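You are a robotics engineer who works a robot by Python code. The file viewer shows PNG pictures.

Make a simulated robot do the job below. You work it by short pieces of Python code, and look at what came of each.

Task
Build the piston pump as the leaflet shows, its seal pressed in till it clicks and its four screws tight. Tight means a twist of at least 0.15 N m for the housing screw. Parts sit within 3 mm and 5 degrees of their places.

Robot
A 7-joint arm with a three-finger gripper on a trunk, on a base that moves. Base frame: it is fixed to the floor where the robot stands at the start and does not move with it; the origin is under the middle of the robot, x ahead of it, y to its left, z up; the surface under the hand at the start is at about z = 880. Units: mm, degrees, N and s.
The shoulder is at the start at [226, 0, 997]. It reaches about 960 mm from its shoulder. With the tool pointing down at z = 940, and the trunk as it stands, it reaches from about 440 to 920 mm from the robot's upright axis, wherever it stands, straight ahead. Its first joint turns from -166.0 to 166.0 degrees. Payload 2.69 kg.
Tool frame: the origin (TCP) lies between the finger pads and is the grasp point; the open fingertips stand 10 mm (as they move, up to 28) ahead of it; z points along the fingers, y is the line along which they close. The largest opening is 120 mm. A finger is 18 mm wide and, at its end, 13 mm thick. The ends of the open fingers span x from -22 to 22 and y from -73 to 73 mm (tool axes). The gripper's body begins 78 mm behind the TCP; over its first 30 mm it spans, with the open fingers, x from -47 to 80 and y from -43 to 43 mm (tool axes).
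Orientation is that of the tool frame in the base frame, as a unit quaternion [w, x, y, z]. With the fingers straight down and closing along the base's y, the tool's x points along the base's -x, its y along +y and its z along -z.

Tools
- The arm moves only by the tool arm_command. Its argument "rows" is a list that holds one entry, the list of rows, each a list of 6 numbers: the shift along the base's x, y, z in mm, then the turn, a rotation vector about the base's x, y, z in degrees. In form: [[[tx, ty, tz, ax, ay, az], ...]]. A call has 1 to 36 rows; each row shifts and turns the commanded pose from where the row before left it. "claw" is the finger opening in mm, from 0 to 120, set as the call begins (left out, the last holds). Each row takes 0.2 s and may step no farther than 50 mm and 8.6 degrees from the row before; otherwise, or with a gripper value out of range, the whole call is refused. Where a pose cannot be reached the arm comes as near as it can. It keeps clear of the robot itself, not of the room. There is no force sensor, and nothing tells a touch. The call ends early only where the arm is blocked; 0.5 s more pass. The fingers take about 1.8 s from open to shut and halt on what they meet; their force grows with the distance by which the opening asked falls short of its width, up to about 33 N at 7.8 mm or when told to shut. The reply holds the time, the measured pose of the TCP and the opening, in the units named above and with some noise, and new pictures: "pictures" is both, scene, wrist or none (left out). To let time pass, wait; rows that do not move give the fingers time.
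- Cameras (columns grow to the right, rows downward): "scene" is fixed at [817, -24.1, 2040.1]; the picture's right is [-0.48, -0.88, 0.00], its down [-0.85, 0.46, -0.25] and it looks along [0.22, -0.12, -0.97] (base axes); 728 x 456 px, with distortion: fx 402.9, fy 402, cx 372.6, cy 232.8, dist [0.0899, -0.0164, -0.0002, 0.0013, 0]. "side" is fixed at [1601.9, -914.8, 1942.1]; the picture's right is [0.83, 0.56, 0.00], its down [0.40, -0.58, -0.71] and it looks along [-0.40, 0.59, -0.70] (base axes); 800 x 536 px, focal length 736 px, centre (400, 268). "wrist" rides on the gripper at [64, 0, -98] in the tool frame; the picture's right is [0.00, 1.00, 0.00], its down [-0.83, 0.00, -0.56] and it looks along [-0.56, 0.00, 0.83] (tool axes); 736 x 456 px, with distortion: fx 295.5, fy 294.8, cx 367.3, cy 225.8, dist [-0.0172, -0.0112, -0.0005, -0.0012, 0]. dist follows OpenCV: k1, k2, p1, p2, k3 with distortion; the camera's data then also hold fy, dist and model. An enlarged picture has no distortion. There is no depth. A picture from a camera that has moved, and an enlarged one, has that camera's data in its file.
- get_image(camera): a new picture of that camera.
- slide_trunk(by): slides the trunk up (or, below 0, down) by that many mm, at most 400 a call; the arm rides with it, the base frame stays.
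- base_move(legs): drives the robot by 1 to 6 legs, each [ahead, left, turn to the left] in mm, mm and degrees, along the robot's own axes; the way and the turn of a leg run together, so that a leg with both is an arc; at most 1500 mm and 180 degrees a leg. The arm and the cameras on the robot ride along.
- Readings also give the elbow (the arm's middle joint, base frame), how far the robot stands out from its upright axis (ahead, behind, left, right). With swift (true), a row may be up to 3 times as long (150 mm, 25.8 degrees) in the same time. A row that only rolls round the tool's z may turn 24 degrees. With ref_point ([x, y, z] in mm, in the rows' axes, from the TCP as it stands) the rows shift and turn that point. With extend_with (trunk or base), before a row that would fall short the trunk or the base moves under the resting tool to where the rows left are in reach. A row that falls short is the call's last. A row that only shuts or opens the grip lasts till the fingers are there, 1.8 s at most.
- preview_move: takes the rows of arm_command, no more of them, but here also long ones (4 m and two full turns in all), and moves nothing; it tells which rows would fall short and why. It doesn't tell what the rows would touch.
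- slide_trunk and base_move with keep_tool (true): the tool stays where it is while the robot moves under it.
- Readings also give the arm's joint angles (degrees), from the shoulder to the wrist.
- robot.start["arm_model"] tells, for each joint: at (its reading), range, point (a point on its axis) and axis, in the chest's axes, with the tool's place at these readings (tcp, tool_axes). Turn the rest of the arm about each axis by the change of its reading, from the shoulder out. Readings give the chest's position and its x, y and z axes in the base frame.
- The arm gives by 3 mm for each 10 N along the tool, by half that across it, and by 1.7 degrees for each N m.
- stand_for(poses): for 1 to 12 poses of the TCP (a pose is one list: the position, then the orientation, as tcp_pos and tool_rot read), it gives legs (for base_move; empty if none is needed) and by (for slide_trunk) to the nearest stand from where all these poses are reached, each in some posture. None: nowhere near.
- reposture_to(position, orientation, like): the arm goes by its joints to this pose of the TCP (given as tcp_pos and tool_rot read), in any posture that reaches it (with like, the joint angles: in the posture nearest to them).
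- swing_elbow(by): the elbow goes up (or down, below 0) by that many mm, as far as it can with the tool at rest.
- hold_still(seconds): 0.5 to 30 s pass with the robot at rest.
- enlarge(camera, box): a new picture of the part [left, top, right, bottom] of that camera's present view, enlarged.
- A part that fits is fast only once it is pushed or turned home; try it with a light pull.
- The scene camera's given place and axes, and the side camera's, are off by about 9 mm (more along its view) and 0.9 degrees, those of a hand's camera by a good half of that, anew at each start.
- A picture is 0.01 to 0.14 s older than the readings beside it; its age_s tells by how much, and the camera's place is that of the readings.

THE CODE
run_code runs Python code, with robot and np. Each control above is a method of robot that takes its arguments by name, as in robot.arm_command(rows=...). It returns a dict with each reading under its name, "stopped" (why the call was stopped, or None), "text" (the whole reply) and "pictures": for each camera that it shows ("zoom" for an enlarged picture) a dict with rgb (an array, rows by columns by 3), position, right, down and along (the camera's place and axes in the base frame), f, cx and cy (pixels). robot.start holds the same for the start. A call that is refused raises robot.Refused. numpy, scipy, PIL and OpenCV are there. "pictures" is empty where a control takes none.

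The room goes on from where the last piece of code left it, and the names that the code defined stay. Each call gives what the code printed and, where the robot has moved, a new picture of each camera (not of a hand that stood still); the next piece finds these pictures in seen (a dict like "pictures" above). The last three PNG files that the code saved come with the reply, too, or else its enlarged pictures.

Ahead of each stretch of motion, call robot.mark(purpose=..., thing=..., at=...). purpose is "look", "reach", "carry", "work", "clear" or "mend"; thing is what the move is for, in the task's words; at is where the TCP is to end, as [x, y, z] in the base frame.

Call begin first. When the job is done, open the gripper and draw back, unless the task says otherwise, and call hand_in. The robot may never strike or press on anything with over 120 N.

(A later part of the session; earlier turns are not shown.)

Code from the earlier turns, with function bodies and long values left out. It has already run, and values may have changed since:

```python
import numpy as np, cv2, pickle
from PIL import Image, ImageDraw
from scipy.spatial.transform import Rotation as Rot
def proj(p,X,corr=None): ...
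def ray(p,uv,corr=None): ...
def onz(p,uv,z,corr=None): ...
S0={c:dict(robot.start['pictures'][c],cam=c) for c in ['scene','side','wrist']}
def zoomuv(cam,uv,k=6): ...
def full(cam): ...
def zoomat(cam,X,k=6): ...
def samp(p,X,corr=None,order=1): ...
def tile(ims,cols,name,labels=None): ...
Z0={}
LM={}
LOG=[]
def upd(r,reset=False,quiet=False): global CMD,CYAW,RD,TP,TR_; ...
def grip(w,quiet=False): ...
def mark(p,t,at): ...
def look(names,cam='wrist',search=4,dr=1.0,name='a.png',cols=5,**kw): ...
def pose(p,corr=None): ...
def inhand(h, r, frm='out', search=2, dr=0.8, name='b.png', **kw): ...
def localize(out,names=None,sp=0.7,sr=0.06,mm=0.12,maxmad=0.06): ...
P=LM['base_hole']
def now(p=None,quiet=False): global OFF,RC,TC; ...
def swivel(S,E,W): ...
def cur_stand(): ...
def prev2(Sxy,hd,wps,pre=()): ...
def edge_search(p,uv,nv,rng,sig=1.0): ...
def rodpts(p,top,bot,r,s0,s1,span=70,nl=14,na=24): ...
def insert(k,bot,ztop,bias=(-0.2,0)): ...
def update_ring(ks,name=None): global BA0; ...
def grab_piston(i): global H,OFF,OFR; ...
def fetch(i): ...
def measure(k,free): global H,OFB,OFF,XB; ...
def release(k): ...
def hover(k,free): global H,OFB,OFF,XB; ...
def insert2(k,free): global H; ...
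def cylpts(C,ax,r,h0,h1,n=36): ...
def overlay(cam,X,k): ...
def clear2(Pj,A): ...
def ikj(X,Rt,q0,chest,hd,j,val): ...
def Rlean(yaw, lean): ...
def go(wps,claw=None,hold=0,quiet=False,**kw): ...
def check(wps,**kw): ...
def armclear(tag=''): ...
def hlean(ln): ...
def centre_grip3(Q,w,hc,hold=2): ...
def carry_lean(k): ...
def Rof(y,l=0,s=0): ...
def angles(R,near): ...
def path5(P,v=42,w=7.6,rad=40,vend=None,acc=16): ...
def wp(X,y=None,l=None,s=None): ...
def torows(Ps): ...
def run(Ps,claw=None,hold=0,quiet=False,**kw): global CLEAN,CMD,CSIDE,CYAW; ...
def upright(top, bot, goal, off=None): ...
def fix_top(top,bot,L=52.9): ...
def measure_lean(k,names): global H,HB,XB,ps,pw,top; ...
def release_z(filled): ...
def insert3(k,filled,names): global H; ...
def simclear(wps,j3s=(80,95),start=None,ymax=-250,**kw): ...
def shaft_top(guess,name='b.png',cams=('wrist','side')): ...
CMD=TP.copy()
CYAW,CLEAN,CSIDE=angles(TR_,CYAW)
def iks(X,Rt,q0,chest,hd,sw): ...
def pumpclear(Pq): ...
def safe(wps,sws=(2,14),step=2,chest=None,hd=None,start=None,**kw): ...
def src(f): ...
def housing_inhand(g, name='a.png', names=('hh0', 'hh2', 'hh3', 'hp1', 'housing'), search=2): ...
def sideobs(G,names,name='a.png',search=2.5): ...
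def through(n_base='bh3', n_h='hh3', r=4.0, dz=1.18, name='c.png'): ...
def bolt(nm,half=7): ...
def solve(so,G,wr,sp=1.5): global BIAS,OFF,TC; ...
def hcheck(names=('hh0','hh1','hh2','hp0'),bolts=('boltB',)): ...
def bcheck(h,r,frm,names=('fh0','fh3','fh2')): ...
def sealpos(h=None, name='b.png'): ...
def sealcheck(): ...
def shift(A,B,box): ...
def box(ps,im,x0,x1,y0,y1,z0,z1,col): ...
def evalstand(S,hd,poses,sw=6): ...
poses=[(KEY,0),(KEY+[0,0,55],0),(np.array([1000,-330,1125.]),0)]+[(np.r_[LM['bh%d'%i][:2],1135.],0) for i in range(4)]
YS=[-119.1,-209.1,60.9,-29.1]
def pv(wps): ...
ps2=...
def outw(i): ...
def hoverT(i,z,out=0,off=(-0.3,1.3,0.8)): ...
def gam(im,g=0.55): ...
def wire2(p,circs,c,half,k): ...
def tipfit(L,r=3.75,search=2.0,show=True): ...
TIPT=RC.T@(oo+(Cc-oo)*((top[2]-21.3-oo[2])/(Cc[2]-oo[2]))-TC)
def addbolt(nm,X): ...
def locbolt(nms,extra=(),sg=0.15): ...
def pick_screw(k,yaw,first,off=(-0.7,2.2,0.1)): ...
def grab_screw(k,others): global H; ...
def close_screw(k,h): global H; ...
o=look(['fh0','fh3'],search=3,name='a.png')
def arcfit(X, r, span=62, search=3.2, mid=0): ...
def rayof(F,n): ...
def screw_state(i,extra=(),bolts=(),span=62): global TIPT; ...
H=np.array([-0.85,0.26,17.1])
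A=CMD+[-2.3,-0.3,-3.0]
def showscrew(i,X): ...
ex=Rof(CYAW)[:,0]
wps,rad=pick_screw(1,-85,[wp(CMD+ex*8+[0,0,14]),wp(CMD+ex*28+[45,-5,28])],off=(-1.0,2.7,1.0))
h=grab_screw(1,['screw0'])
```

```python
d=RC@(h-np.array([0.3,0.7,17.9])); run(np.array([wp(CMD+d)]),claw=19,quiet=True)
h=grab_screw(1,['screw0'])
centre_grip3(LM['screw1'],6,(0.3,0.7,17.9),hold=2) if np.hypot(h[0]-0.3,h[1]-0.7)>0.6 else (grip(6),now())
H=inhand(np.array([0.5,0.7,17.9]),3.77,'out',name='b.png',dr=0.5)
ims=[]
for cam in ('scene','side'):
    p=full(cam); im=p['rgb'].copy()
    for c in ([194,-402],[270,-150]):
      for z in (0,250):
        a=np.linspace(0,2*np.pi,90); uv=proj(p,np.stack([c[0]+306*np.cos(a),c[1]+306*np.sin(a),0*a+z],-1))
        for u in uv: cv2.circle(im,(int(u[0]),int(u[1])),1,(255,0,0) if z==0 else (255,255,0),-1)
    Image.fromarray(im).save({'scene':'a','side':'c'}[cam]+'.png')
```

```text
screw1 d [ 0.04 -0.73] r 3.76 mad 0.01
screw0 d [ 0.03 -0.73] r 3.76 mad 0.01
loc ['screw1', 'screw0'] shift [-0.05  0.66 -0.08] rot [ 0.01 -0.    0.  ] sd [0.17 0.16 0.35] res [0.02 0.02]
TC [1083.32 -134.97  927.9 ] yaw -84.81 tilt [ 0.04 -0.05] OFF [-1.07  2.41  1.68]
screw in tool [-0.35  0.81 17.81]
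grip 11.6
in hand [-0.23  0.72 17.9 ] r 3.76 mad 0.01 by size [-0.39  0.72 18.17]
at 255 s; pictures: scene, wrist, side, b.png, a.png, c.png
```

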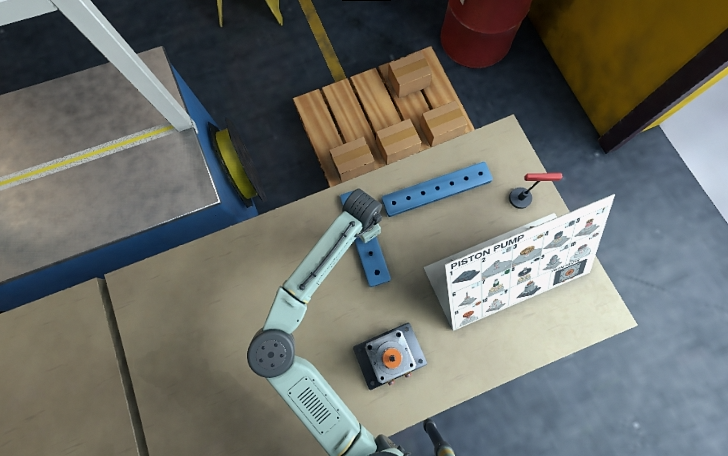

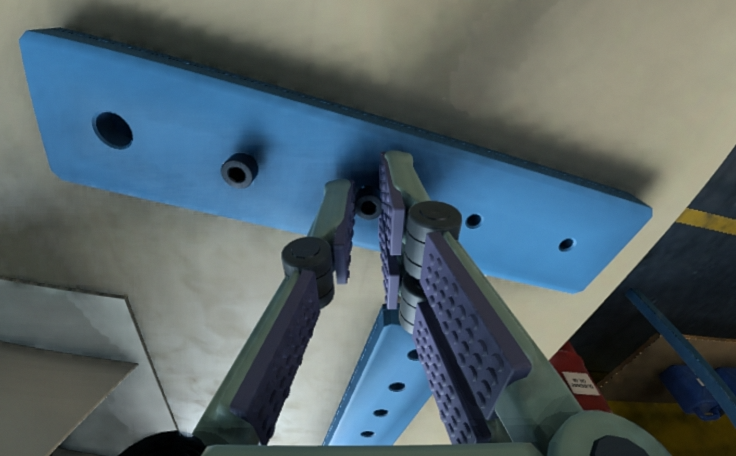

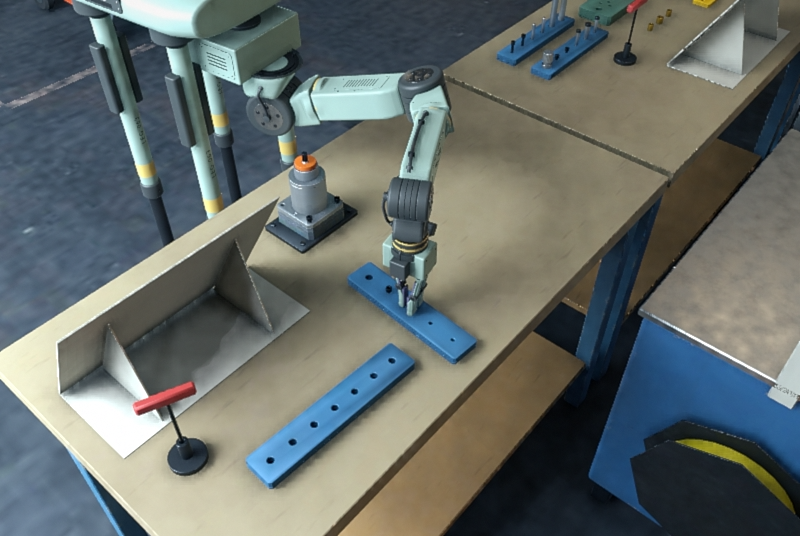

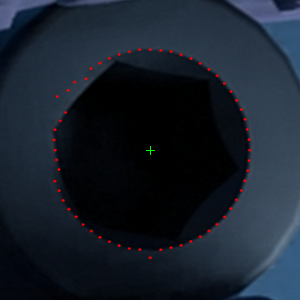

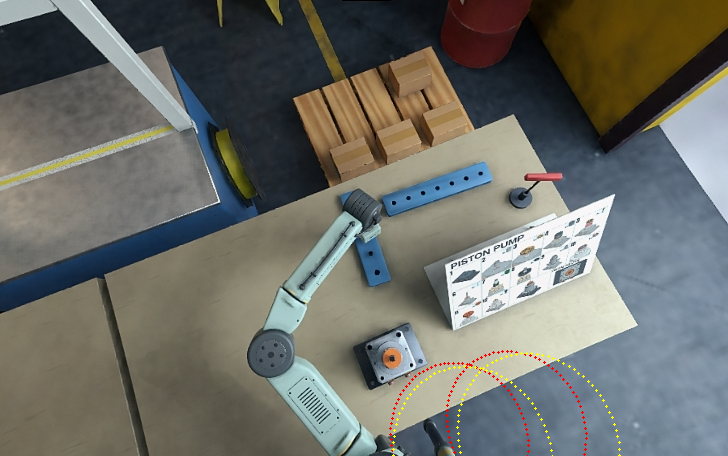

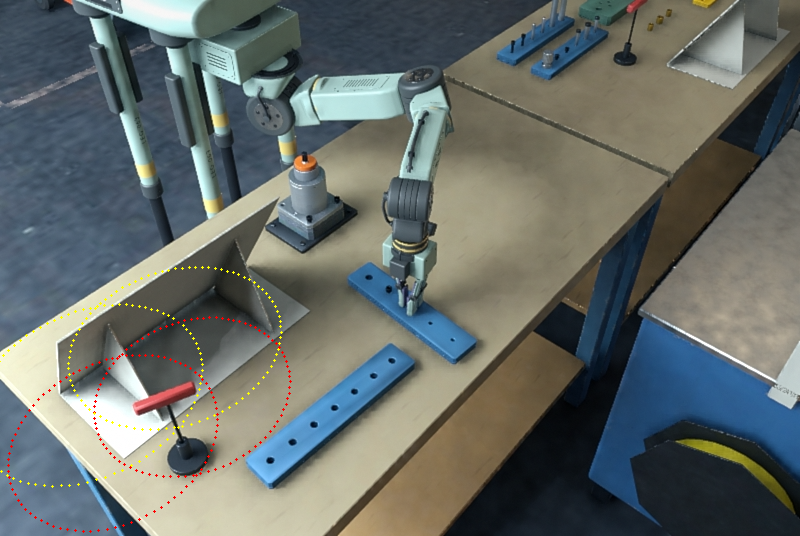

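```python
H=np.array([-0.3,0.72,18.0])
for SN in [(418,-400),(425,-380)]:
    print(SN)
    prev2(SN,0.6,[wp([800,95,1000],-40),wp([726,10,962],-29),wp([850,-60,1100],0),wp([1029,-125,975],20),wp([1029,-125,928],20),wp([717,-72,962],61)])
    prev2(SN,0.6,[wp([966,-597,1125],-119),wp([966,-597,1065],-119),wp([990,-330,1130],-119)]+[wp(np.r_[LM['bh%d'%i][:2],1135],-100) for i in (1,0,3,2)])
    prev2(SN,0.6,[wp([966,-597,1135],-119)]+[wp(np.r_[LM['bh%d'%i][:2],1145],-100) for i in (1,0,3,2)])
```

```text
(418, -400)
(418, -400) 0.6 every row is in reach
(418, -400) 0.6 would fall short: row 4, 5, 6, 7 (row 4: the arm would meet the robot's body; short by 64.0 mm and 4.0 degrees; another posture of the arm reaches the last pose; with extend_with the robot looks for a place from which the rows are in reach)
(418, -400) 0.6 would fall short: row 2, 3, 4, 5 (row 2: the arm would meet the robot's body; short by 114.0 mm and 4.0 degrees; another posture of the arm reaches the last pose; with extend_with the robot looks for a place from which the rows are in reach)
(425, -380)
(425, -380) 0.6 every row is in reach
(425, -380) 0.6 would fall short: row 4, 5, 6, 7 (row 4: the arm would meet the robot's body; short by 66.0 mm and 4.0 degrees; another posture of the arm reaches the last pose; with extend_with the robot looks for a place from which the rows are in reach)
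(425, -380) 0.6 would fall short: row 2, 3, 4, 5 (row 2: the arm would meet the robot's body; short by 111.0 mm and 3.0 degrees; another posture of the arm reaches the last pose; with extend_with the robot looks for a place from which the rows are in reach)
at 255 s; pictures: scene, wrist, side
```

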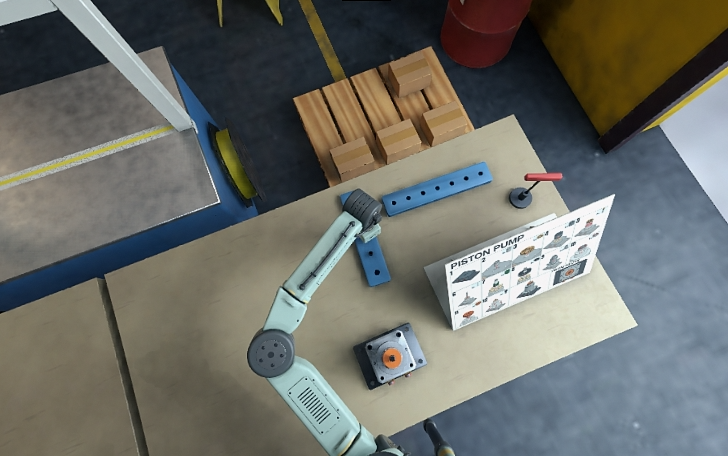

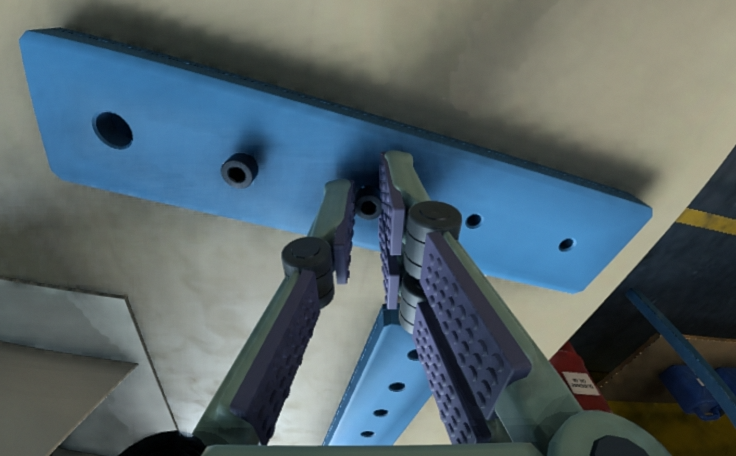

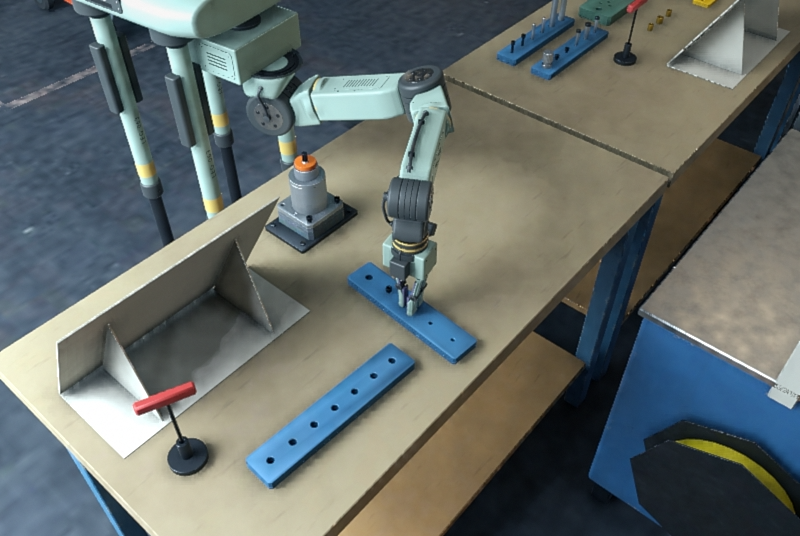

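```python
SN=(418,-400)
for hd in (15,25,35):
    prev2(SN,hd,[wp([800,95,1000],-40),wp([726,10,962],-29),wp([850,-60,1100],0),wp([1029,-125,975],20),wp([1029,-125,928],20),wp([717,-72,962],61)])
    prev2(SN,hd,[wp([966,-597,1125],-119),wp([966,-597,1065],-119),wp([990,-330,1130],-119)]+[wp(np.r_[LM['bh%d'%i][:2],1135],-100) for i in (1,0,3,2)])
    prev2(SN,hd,[wp([966,-597,1135],-119)]+[wp(np.r_[LM['bh%d'%i][:2],1150],-100) for i in (1,0,3,2)])
p=full('scene'); print('table corner',onz(p,(637,325),880),onz(p,(514,115),880))
```

```text
(418, -400) 15 every row is in reach
(418, -400) 15 would fall short: row 6, 7 (row 6: the arm would meet the robot's body; short by 29.0 mm and 0.0 degrees; another posture of the arm reaches the last pose; with extend_with the robot looks for a place from which the rows are in reach)
(418, -400) 15 would fall short: row 4, 5 (row 4: the arm would meet the robot's body; short by 51.0 mm and 0.0 degrees; another posture of the arm reaches the last pose; with extend_with the robot looks for a place from which the rows are in reach)
(418, -400) 25 every row is in reach
(418, -400) 25 every row is in reach
(418, -400) 25 would fall short: row 5 (row 5: the arm would meet the robot's body; short by 49.0 mm and 0.0 degrees; another posture of the arm reaches the last pose; with extend_with the robot looks for a place from which the rows are in reach)
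(418, -400) 35 every row is in reach
(418, -400) 35 every row is in reach
(418, -400) 35 every row is in reach
table corner [ 515.93 -659.86  880.  ] [1206.07 -736.25  880.  ]
at 255 s; pictures: scene, wrist, side
```

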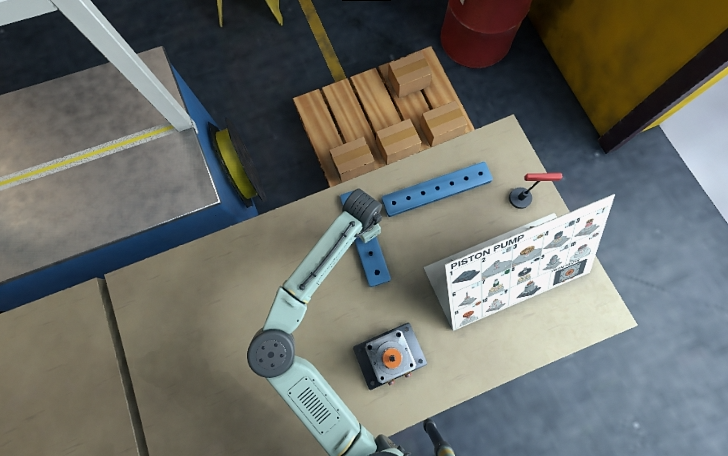

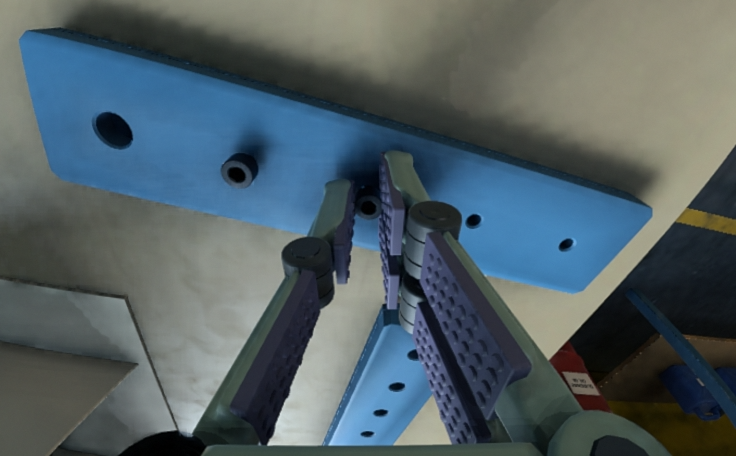

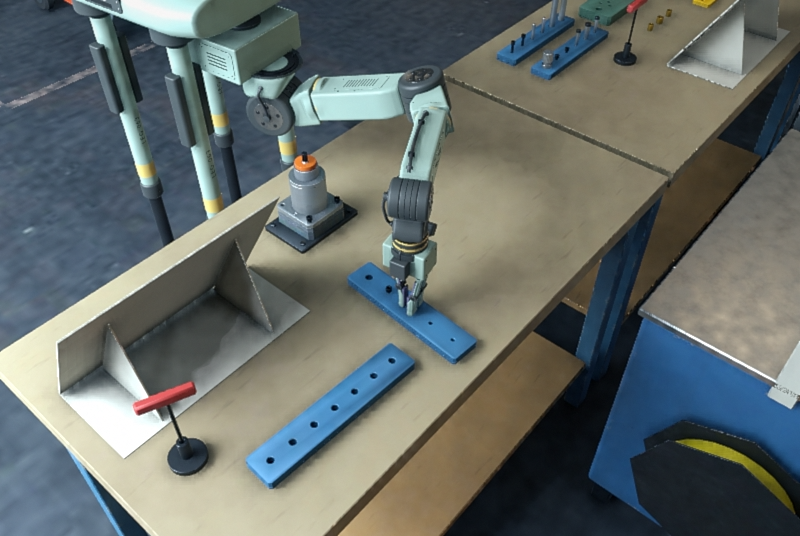

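```python
print(S0.keys(),Z0.keys())
Image.fromarray(S0['side']['rgb']).save('a.png')
p=zoomuv('side',(90,450),3); im=gam(p['rgb'],0.7).copy()
u=np.array([np.cos(np.radians(-6.2)),np.sin(np.radians(-6.2))]); v=np.array([-u[1],u[0]]); c0=np.array([516,-660.])
for a,b,col in ((0,0,(255,0,0)),(40,30,(255,255,0)),(80,30,(0,255,0)),(120,30,(0,255,255))):
    X=c0+a*u+b*v; uv=proj(p,np.array([[*X,z] for z in np.linspace(880,0,45)]))
    for w_ in uv: cv2.circle(im,(int(w_[0]),int(w_[1])),1,col,-1)
Image.fromarray(im).save('b.png')
Image.fromarray(gam(S0['scene']['rgb'],0.8)).save('c.png')
print(robot.start.keys()); print(robot.start['text'][:1500])
```

```text
dict_keys(['scene', 'side', 'wrist']) dict_keys(['base_hole', 'bush', 'valve', 'seal', 'barrel', 'housing', 'swash', 'bearing', 'spring', 'shaft', 'pist0', 'pist6', 'screw0', 'screw3', 'key', 'keystand', 'leafTL', 'leafTR', 'pist3', 'screw1', 'housingb'])
dict_keys(['stopped', 'text', 't', 'tcp_pos', 'tool_rot', 'grip_width', 'joint angles', 'elbow', 'trunk travel left (down, up)', 'robot x, y, heading', 'stands out', 'chest position', 'chest axes', 'pictures', 'arm_model'])
t: 0.0
tcp_pos: [576.0, 251.6, 998.7]
tool_rot: [0.0, 0.0, 1.0, 0.0]
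grip_width: 120.1
joint angles: [-91.3, 105.3, 65.0, 105.5, -112.5, -108.8, -21.4]
elbow: [250.7, 345.4, 1106.4]
trunk travel left (down, up): [-574.0, 39.0]
robot x, y, heading: [-2.3, 0.6, -0.2]
stands out: [623.0, 306.0, 414.0, 306.0]
chest position: [125.8, 0.5, 996.5]
chest axes: [[1.0, 0.0, 0.0], [0.0, 1.0, 0.0], [0.0, 0.0, 1.0]]
at 255 s; pictures: a.png, b.png, c.png
```

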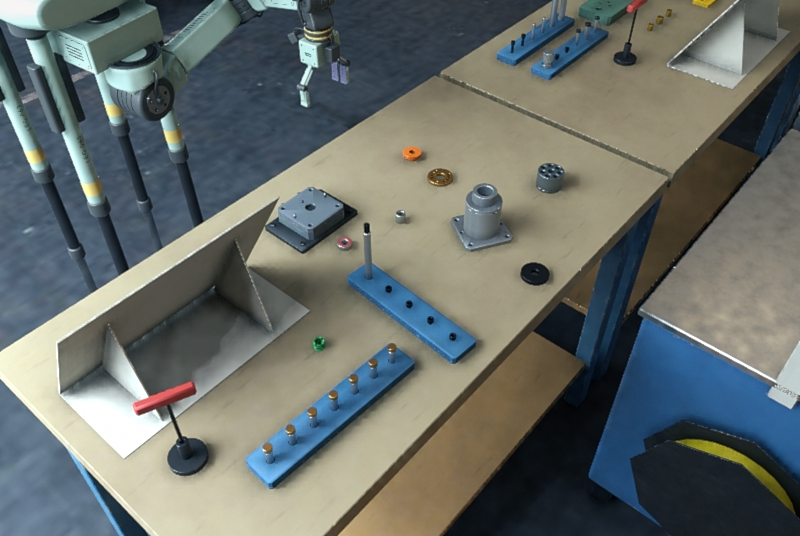

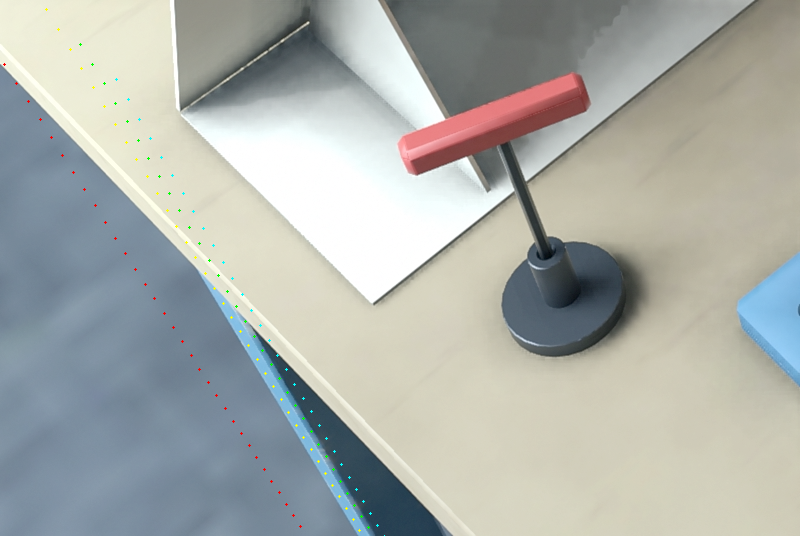

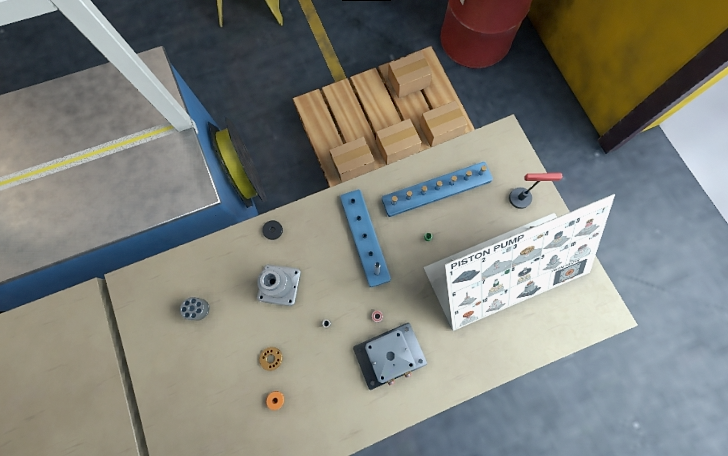

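```python
p=zoomuv('scene',(450,415),4); im=gam(p['rgb'],0.7).copy(); im0=im.copy()
c=np.array([345,96.]); a=np.linspace(0,2*np.pi,240)
for z,col in ((0,(255,0,0)),(250,(255,255,0))):
    for u_ in proj(p,np.stack([c[0]+306*np.cos(a),c[1]+306*np.sin(a),0*a+z],-1)): cv2.circle(im,(int(u_[0]),int(u_[1])),1,col,-1)
    for u_ in proj(p,np.array([[x,c[1]-306,z] for x in np.linspace(39,651,60)])): cv2.circle(im,(int(u_[0]),int(u_[1])),2,col,-1)
Image.fromarray(im).save('a.png')
print([ (round(l['t']),l['robot x, y, heading']) for l in LOG[::12] if 'robot x, y, heading' in l])
```

```text
[(0, [-2.3, 0.6, -0.2]), (22, [334.1, 129.3, 0.2]), (44, [334.6, -122.3, 0.3]), (69, [334.7, -122.3, 0.3]), (96, [334.7, -122.3, 0.3]), (121, [334.7, -122.3, 0.3]), (146, [334.7, -122.3, 0.3]), (177, [344.9, 96.1, 0.7]), (198, [344.9, 96.1, 0.7]), (218, [344.9, 96.1, 0.7]), (235, [344.9, 96.1, 0.7]), (254, [344.9, 96.1, 0.7])]
at 255 s; pictures: a.png
```

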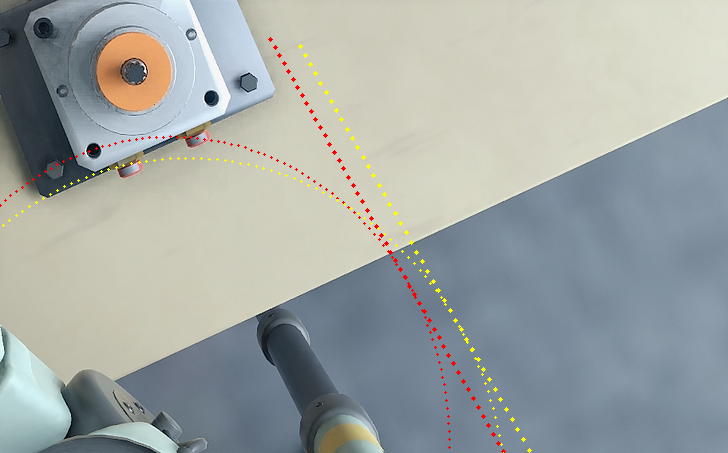

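```python
for uv in ((283,333),(340,430)):
    print(uv,[ (z,(onz(p,uv,z)[:2]-[345,96]).round()) for z in (0,100,200,300,400,600,800)])
ps=S0['side']
for nm,pts in {'FR':[(75,95),(93,190),(122,270)],'FL':[(172,135),(197,222)],'RR':[(35,157),(92,285)],'RL':[(115,110),(158,247)]}.items():
    pass
im=S0['side']['rgb'].copy()
for sx in (-1,1):
    for sy in (-1,1):
        for u_ in proj(ps,np.array([[123*sx,138*sy,z] for z in np.arange(0,1200,50)])): cv2.circle(im,(int(u_[0]),int(u_[1])),1,(255,0,0),-1)
Image.fromarray(cv2.resize(im[:400,:400],None,fx=2,fy=2)).save('a.png')
im=gam(p['rgb'],0.7).copy()
for u_ in proj(p,np.array([[345+123,96-138,z] for z in np.arange(0,1200,50)])): cv2.circle(im,(int(u_[0]),int(u_[1])),2,(255,0,0),-1)
Image.fromarray(im).save('b.png')
```

```text
(283, 333) [(0, array([  23., -153.])), (100, array([  45., -151.])), (200, array([  68., -149.])), (300, array([  90., -148.])), (400, array([ 112., -146.])), (600, array([ 157., -142.])), (800, array([ 202., -139.]))]
(340, 430) [(0, array([ -94., -157.])), (100, array([ -66., -155.])), (200, array([ -38., -153.])), (300, array([ -10., -151.])), (400, array([  18., -149.])), (600, array([  74., -145.])), (800, array([ 130., -141.]))]
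at 255 s; pictures: a.png, b.png
```

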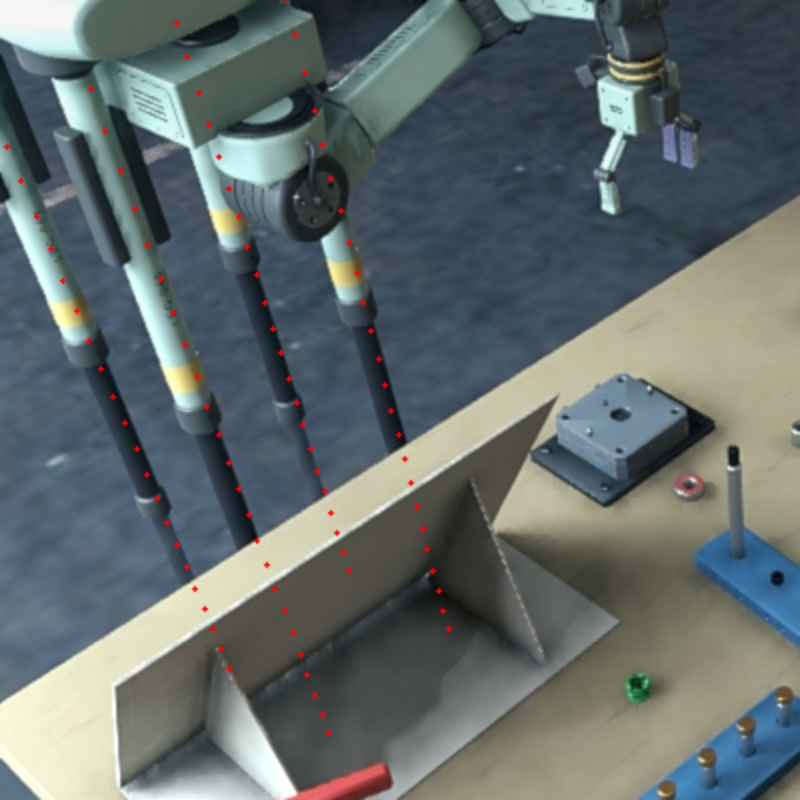

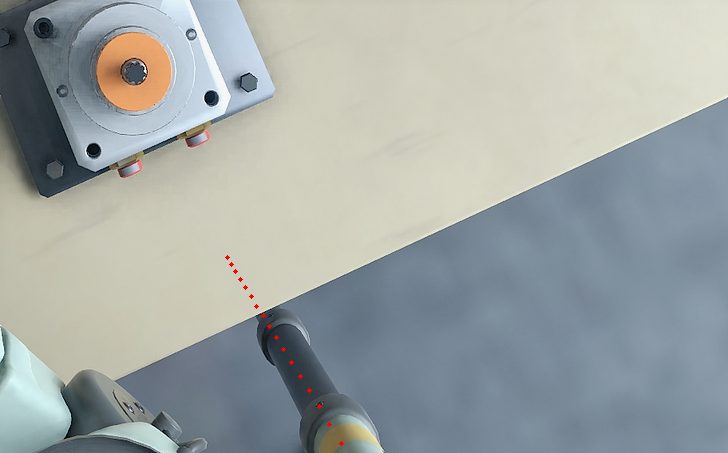

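```python
SN=(415,-390); HN=30
prev2(SN,HN,[wp([800,95,1000],-40),wp([726,10,962],-29),wp([850,-60,1100],0),wp([1029,-125,975],20),wp([1029,-125,928],20),wp([717,-72,962],61)])
prev2(SN,HN,[wp([966,-597,1130],-119),wp([966,-597,1065],-119),wp([990,-330,1130],-119)]+[wp(np.r_[LM['bh%d'%i][:2],1140],-100) for i in (1,0,3,2)])
for sw in (0,10):
    o=evalstand(SN,HN,ps2[:2]+poses[:3],sw=sw); print('leaf',[int(a[1]) for a in o],'pump',[int(a[2]) for a in o],'head',[int(a[3]) for a in o],'err',[int(a[0]) for a in o])
mark('carry','housing screw',np.r_[LM['fh3'][:2],962])
wps=[wp([CMD[0],CMD[1],985]),wp([800,95,1000],-40)]
safe(wps,rad=[25,10]); ok=go(wps,rad=[25,10]); now()
c0=np.array(RD['robot x, y, heading']); cN=np.array(SN)-225*np.array([np.cos(np.radians(HN)),np.sin(np.radians(HN))])
th=np.radians(HN-c0[2]); v=Rot.from_euler('z',-np.radians(c0[2])-th/2).as_matrix()[:2,:2]@(cN-c0[:2])/np.sinc(th/2/np.pi); print(cN,v,np.degrees(th))
```

```text
(415, -390) 30 every row is in reach
(415, -390) 30 every row is in reach
leaf [80, 80, 33, 73, 99] pump [38, 81, 260, 295, 185] head [-2, 1, -55, -50, -24] err [0, 0, 0, 0, 0]
leaf [78, 83, 56, 87, 112] pump [52, 94, 269, 300, 197] head [-1, 2, -53, -49, -23] err [0, 0, 0, 0, 0]
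13 rows; (arm-leaflet, arm-pump, hand-leaflet) [(152, 117, 142), (152, 120, 142)] every row is in reach
t 258.4 tcp [ 799.2   98.2 1000.4] yaw -39.77 tilt [0.08 0.22] | err [-0.8  3.2  0.4] 0.23 | grip 11.6 elbow [659.1, 422.8, 1172.8] q [-78.7, 108.5, 51.9, 141.4, -131.2, -96.9, -31.3] chest [468.8, 100.2, 1035.4] 
[ 220.14 -502.5 ] [-281.82 -550.2 ] 29.300000000000004
at 258 s; pictures: scene, wrist, side
```

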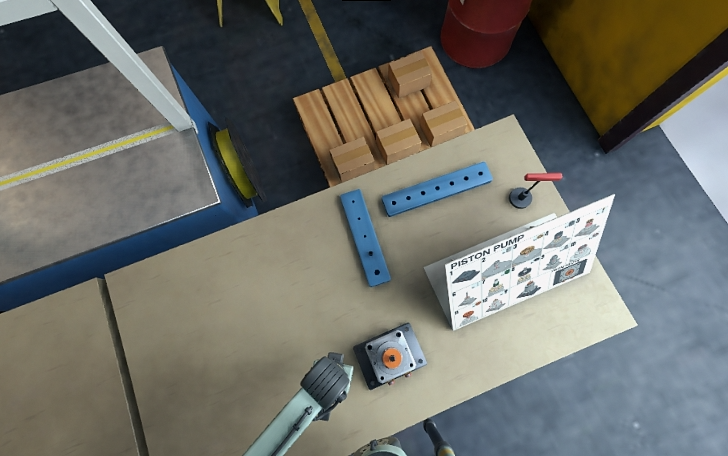

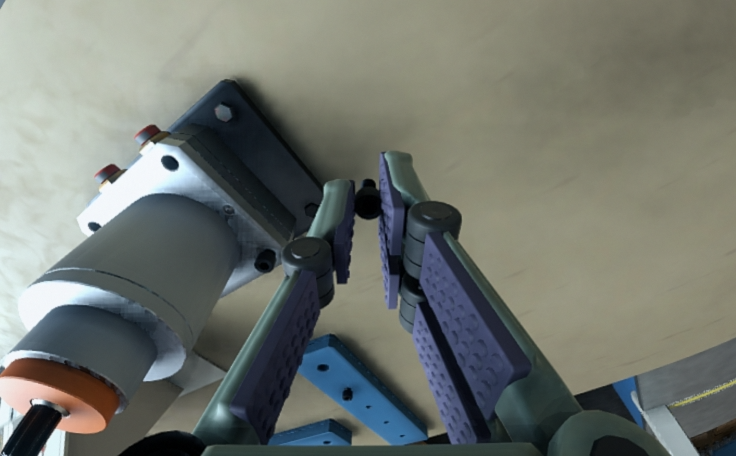

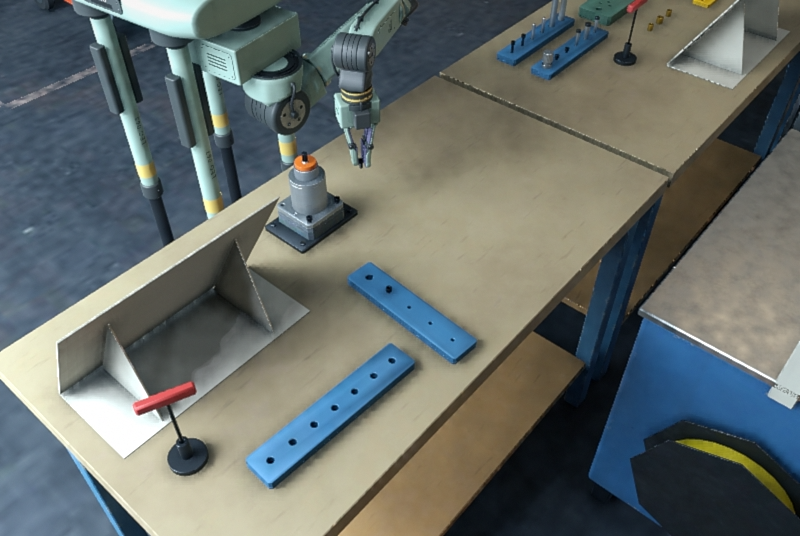

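```python
r=robot.base_move(legs=[[float(v[0]),float(v[1]),float(np.degrees(th))]],keep_tool=True)
print(r['text'][:900])
CMD_OLD=CMD.copy()
upd(r); LOG_STAND=len(LOG)-1; HD=cur_stand()[1]; print(cur_stand())
print('tcp - old cmd',TP-CMD_OLD, angles(TR_,CYAW))
```

```text
t: 271.2
tcp_pos: [797.0, 99.1, 1001.5]
tool_rot: [0.001, 0.337, 0.941, 0.001]
grip_width: 11.6
joint angles: [-53.5, 101.3, 74.1, 63.0, -93.1, -109.1, 57.9]
elbow: [485.0, -43.2, 1113.2]
trunk travel left (down, up): [-613.0, 0.0]
robot x, y, heading: [214.1, -502.0, 30.1]
stands out: [850.0, 306.0, 325.0, 306.0]
chest position: [325.8, -438.7, 1036.3]
chest axes: [[0.8647, 0.5022, 0.0005], [-0.5022, 0.8647, 0.0], [-0.0004, -0.0003, 1.0]]
t 271.2 tcp [ 797.    99.1 1001.5] yaw -39.41 tilt [0.15 0.07] | err [-3.   4.1  1.5] 0.59 | grip 11.6 elbow [485.0, -43.2, 1113.2] q [-53.5, 101.3, 74.1, 63.0, -93.1, -109.1, 57.9] chest [325.8, -438.7, 1036.3] 
(array([ 325.8, -438.7, 1036.3]), np.float64(30.147139857536686))
tcp - old cmd [-3.   4.1  1.5] (np.float64(-39.40799179558013), np.float64(0.06927899500445002), np.float64(-0.14658724396325443))
at 271 s; pictures: scene, wrist, side
```

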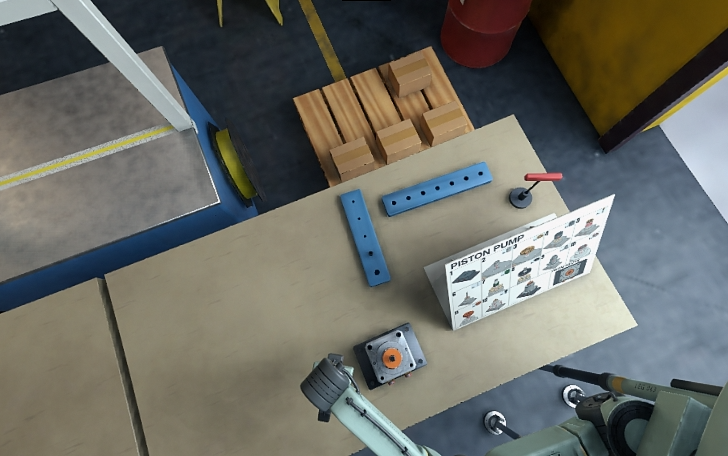

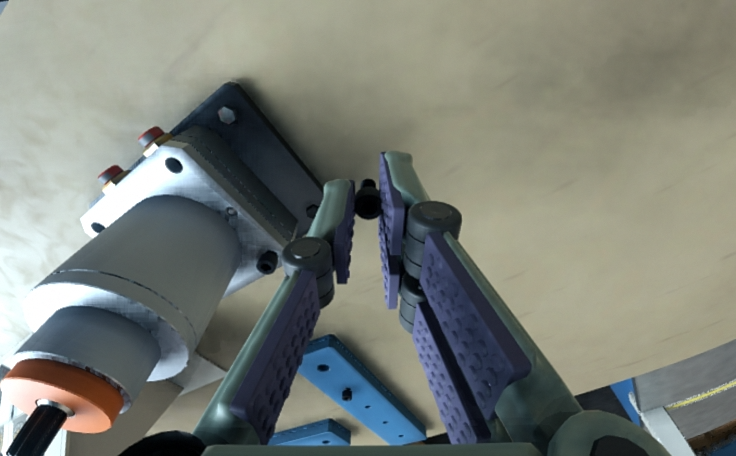

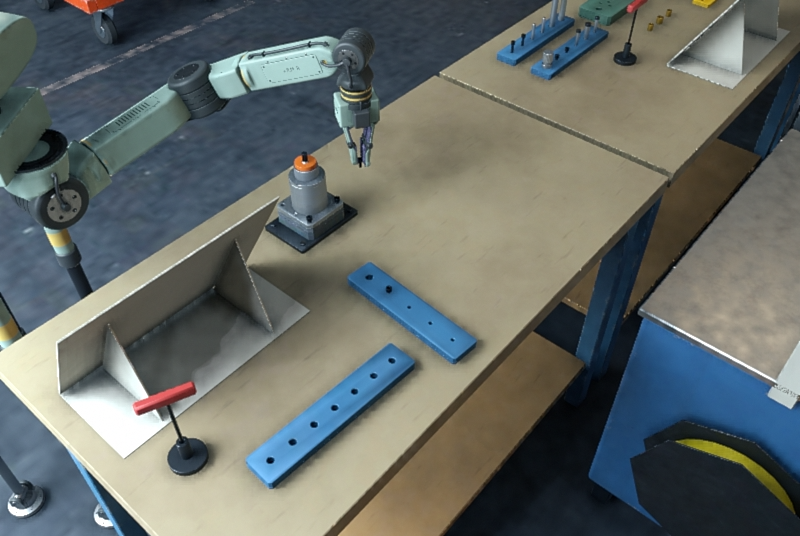

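```python
CYAW=-39.65; OFF=TP+np.array([0.6,-1.5,-0.3])-CMD; now()
o=look(['fh3','fh2'],search=4,name='a.png'); localize(o,mm=0.12,sp=1.5)
CMD=CMD+OFF; OFF=np.zeros(3); now(); print(TC,OFF)
T=hoverT(3,980,2.0,off=(0,0,0))
wps=[wp(T+outw(3)*42+[18,12,8],YS[3]),wp(T,YS[3])]
safe(wps,rad=[25,10])
go(wps,rad=[25,10],vend=4,v=30); now()
h=inhand(H,3.77,'out',name='b.png',dr=0.5)
o=look(['fh3','fh2'],search=3,name='a.png')
```

```text
fh3 d [0.55 0.69] r 5.12 mad 0.03
fh2 d [0.45 0.65] r 5.13 mad 0.01
loc ['fh3', 'fh2'] shift [-0.53 -0.68 -0.01] rot [ 0.    0.01 -0.01] sd [0.42 0.27 0.58] res [0.04 0.04]
TC [ 796.93   97.35 1001.24] yaw -39.43 tilt [0.12 0.09] OFF [-3.07  2.35  1.24]
[ 796.93   97.35 1001.24] [0. 0. 0.]
6 rows; (arm-leaflet, arm-pump, hand-leaflet) [(217, 116, 196), (217, 116, 196)] every row is in reach
t 272.9 tcp [722.6  13.1 980.1] yaw -28.82 tilt [-0.19  0.17] | err [-1.32  2.58  0.1 ] 0.28 | grip 11.6 elbow [375.0, -39.7, 1124.7] q [-71.4, 103.4, 75.6, 95.2, -105.0, -102.8, 31.7] chest [326.2, -437.1, 1035.5] 
in hand [-1.33  2.94 18.  ] r 4.03 mad 0.10 by size [ 2.94  2.71 10.84]
fh3 d [-0.38  0.89] r 5.17 mad 0.01
fh2 d [-0.43  0.89] r 5.09 mad 0.03
at 273 s; pictures: scene, wrist, side, b.png, a.png
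```

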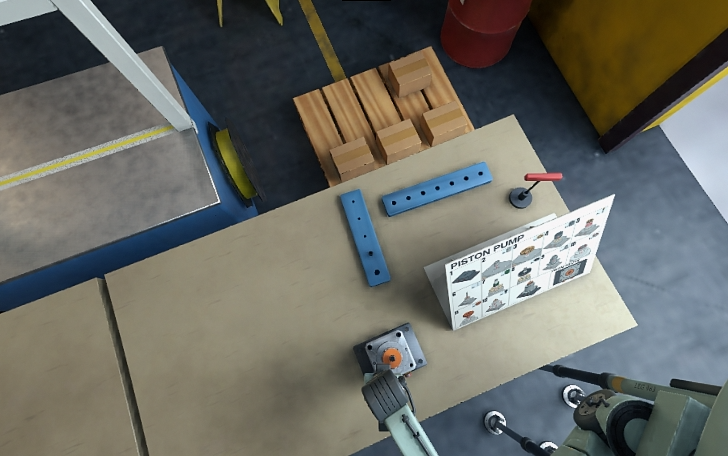

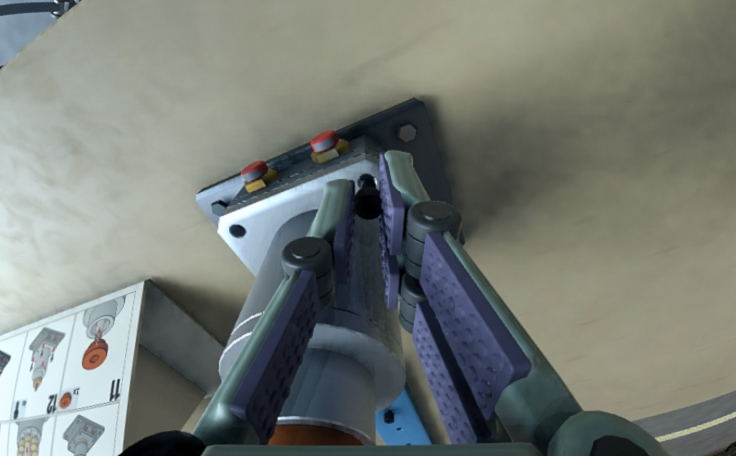

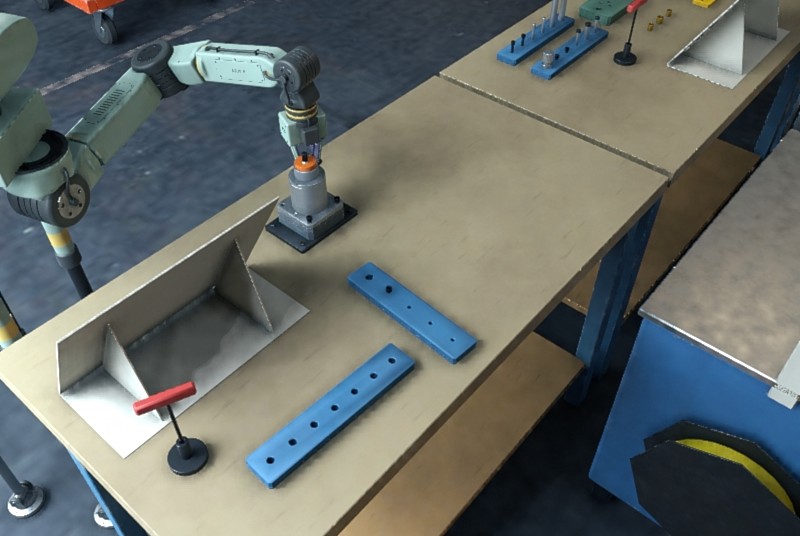

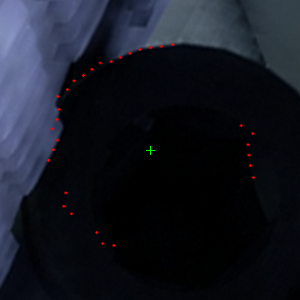

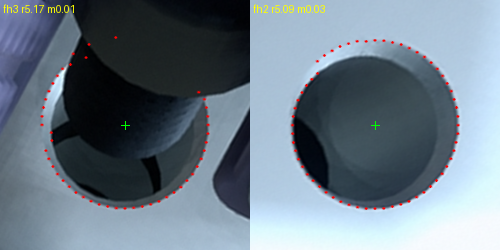

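```python
e=screw_state(3,[(rayof(o['fh3'],'fh3'),0.1),(rayof(o['fh2'],'fh2'),0.15)])
addbolt('b3',onz(full('wrist'),(407,132),893)); addbolt('p3',onz(full('wrist'),(237,231),932.35))
```

```text
rim seen at offset [-0.5   0.91] score 10.4
TC [724.2   10.32 980.16] yaw -28.79 tilt [-0.11  0.13] OFF [ 0.28 -0.21  0.16]
shift [ 0.43 -0.9  -0.  ] res 0.535479268672745
L 21.3 tip offset (to camera, across) 0.50 -0.10 r 3.80 score 16.2 [724.34  11.21 940.86]
tip in tool [ 0.2   0.81 39.3 ] head [-0.3   0.72 18.  ] tip - hole [-1.45  1.76  8.49]
at 273 s; pictures: b.png
```

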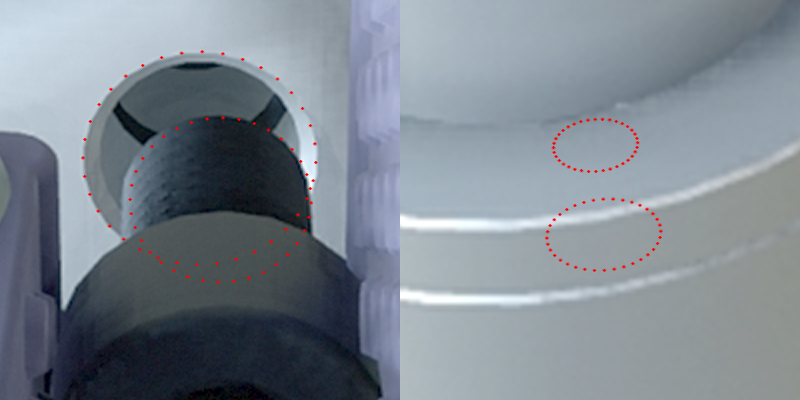

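```python
A=CMD+[1.45,-1.65,-3.0]
go([wp(A),wp([A[0],A[1],CMD[2]-8.49-9.2])],v=3.5,rad=0.8,vend=2.5); now()
locbolt(['b3','p3'])
print('head top',TC+RC@H,'tip - hole',TC+RC@TIPT-LM['fh3'])
showscrew(3,TC+RC@H)
```

```text
t 274.3 tcp [724.7   9.3 962.7] yaw -28.82 tilt [-0.19  0.17] | err [-0.67  0.43  0.39] 0.28 | grip 11.6 elbow [374.8, -38.2, 1119.2] q [-71.7, 102.6, 77.1, 96.7, -104.2, -101.1, 31.2] chest [326.1, -436.9, 1035.6] 
b3 seen at offset [-0.17  0.33] ncc 0.98
p3 seen at offset [-0.33  0.83] ncc 0.99
TC [725.4    8.54 963.08] yaw -28.87 tilt [-0.11  0.01] OFF [ 0.03 -0.33  0.77]
shift [ 0.06 -0.34  0.5 ] res 0.413414975682637
head top [725.98   9.03 945.08] tip - hole [-0.25 -0.1  -8.6 ]
at 274 s; pictures: scene, wrist, side, b.png
```

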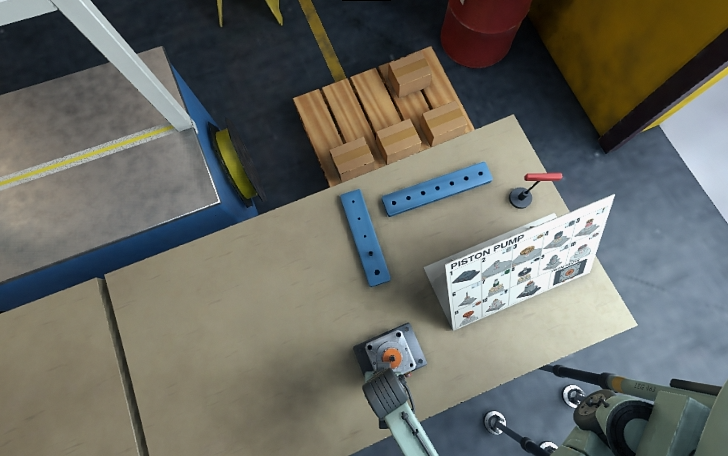

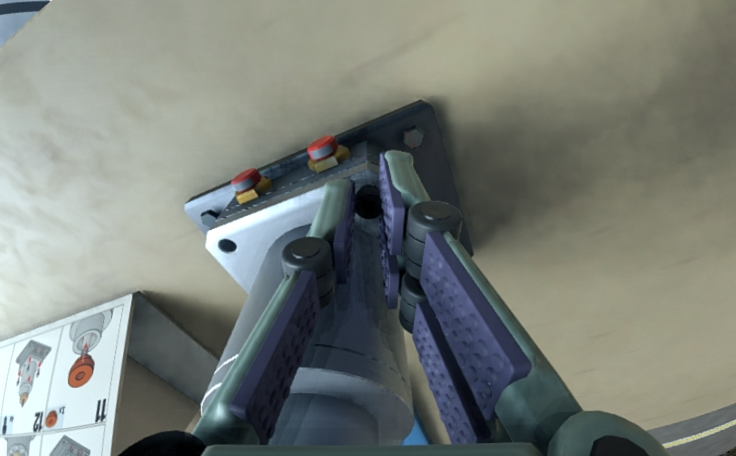

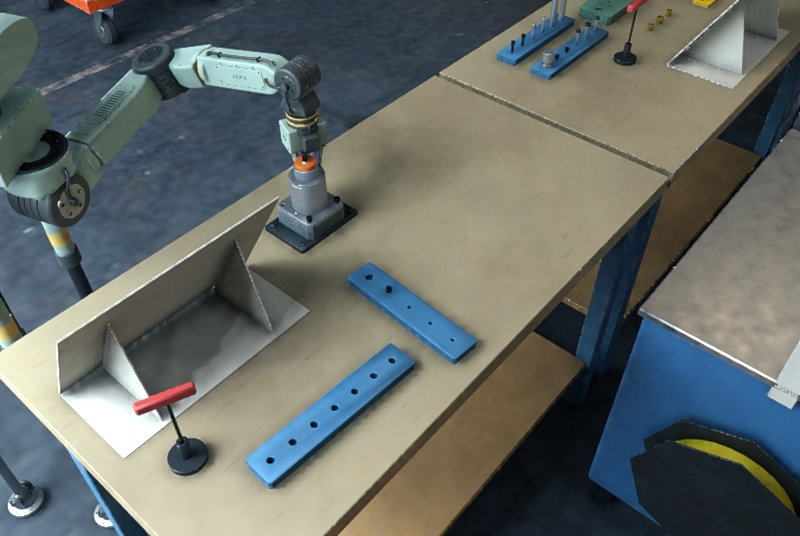

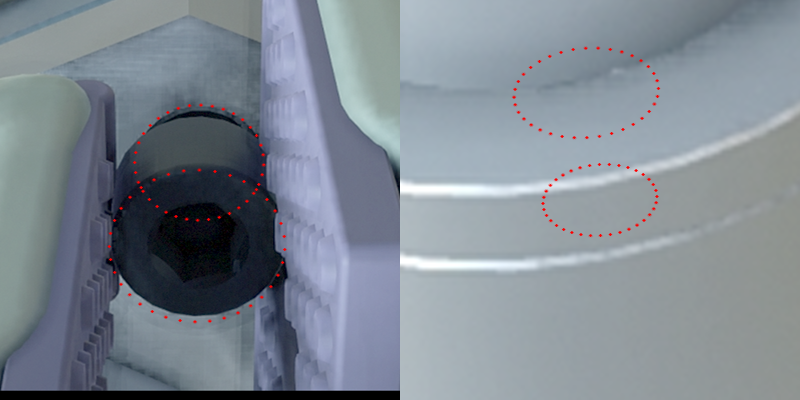

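```python
mark('clear','housing screw',CMD+outw(3)*15+[0,0,140])
grip(19,quiet=True)
ex=Rof(CYAW)[:,0]; S0_=LM['screw0']; mark('reach','housing screw',[S0_[0],S0_[1],928])
T=np.array([S0_[0],S0_[1],930.3])-Rof(16)@np.array([0.3,0.7,0])
wps=[wp(CMD+ex*12+[0,0,16]),wp([CMD[0]-10,CMD[1]+10,1112]),wp([860,-50,1112],-5),wp([T[0],T[1],1010],16),wp([T[0],T[1],975],16)]
rad=[10,30,50,25,10]
safe(wps,rad=rad,sws=(-5,8))
go(wps,claw=22,rad=rad); now()
Pj=armclear(); print('swivel',swivel(Pj[1],Pj[3],Pj[5]),'pump',pumpclear(Pj))
safe([wp(T-[0,0,2.3],16)],sws=(swivel(Pj[1],Pj[3],Pj[5]),-5),step=1)
o=look(['screw0'],search=3.5,name='a.png'); localize(o,mm=0.12,sp=1.2)
```

```text
16 rows; (arm-leaflet, arm-pump, hand-leaflet) [(77, 60, 104), (79, 75, 104)] every row is in reach
t 278.7 tcp [1030.6 -125.2  974.8] yaw 16.21 tilt [-0.18  0.44] | err [ 1.04  0.23 -0.2 ] 0.21 | grip 22.1 elbow [676.7, -167.2, 1139.5] q [-15.8, 107.2, 93.7, 44.5, -104.4, -99.7, -15.4] chest [326.2, -437.1, 1035.9] 
 q [-15.8, 107.2, 93.7, 44.5, -104.4, -99.7, -15.4] elbow [ 678. -164. 1140.] clear [156. 129.  96.  79. 132.]
swivel 10.062562791570667 pump 78.25537171835924
4 rows; (arm-leaflet, arm-pump, hand-leaflet) [(78, 51, 119), (77, 33, 119)] every row is in reach
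screw0 d [-0.07 -1.04] r 3.81 mad 0.01
loc ['screw0'] shift [0.02 1.   0.13] rot [-0.    0.01  0.  ] sd [0.21 0.32 1.18] res [0.01]
TC [1030.09 -124.44  975.15] yaw 16.20 tilt [-0.12  0.29] OFF [0.53 0.99 0.15]
at 279 s; pictures: scene, wrist, side, a.png
```

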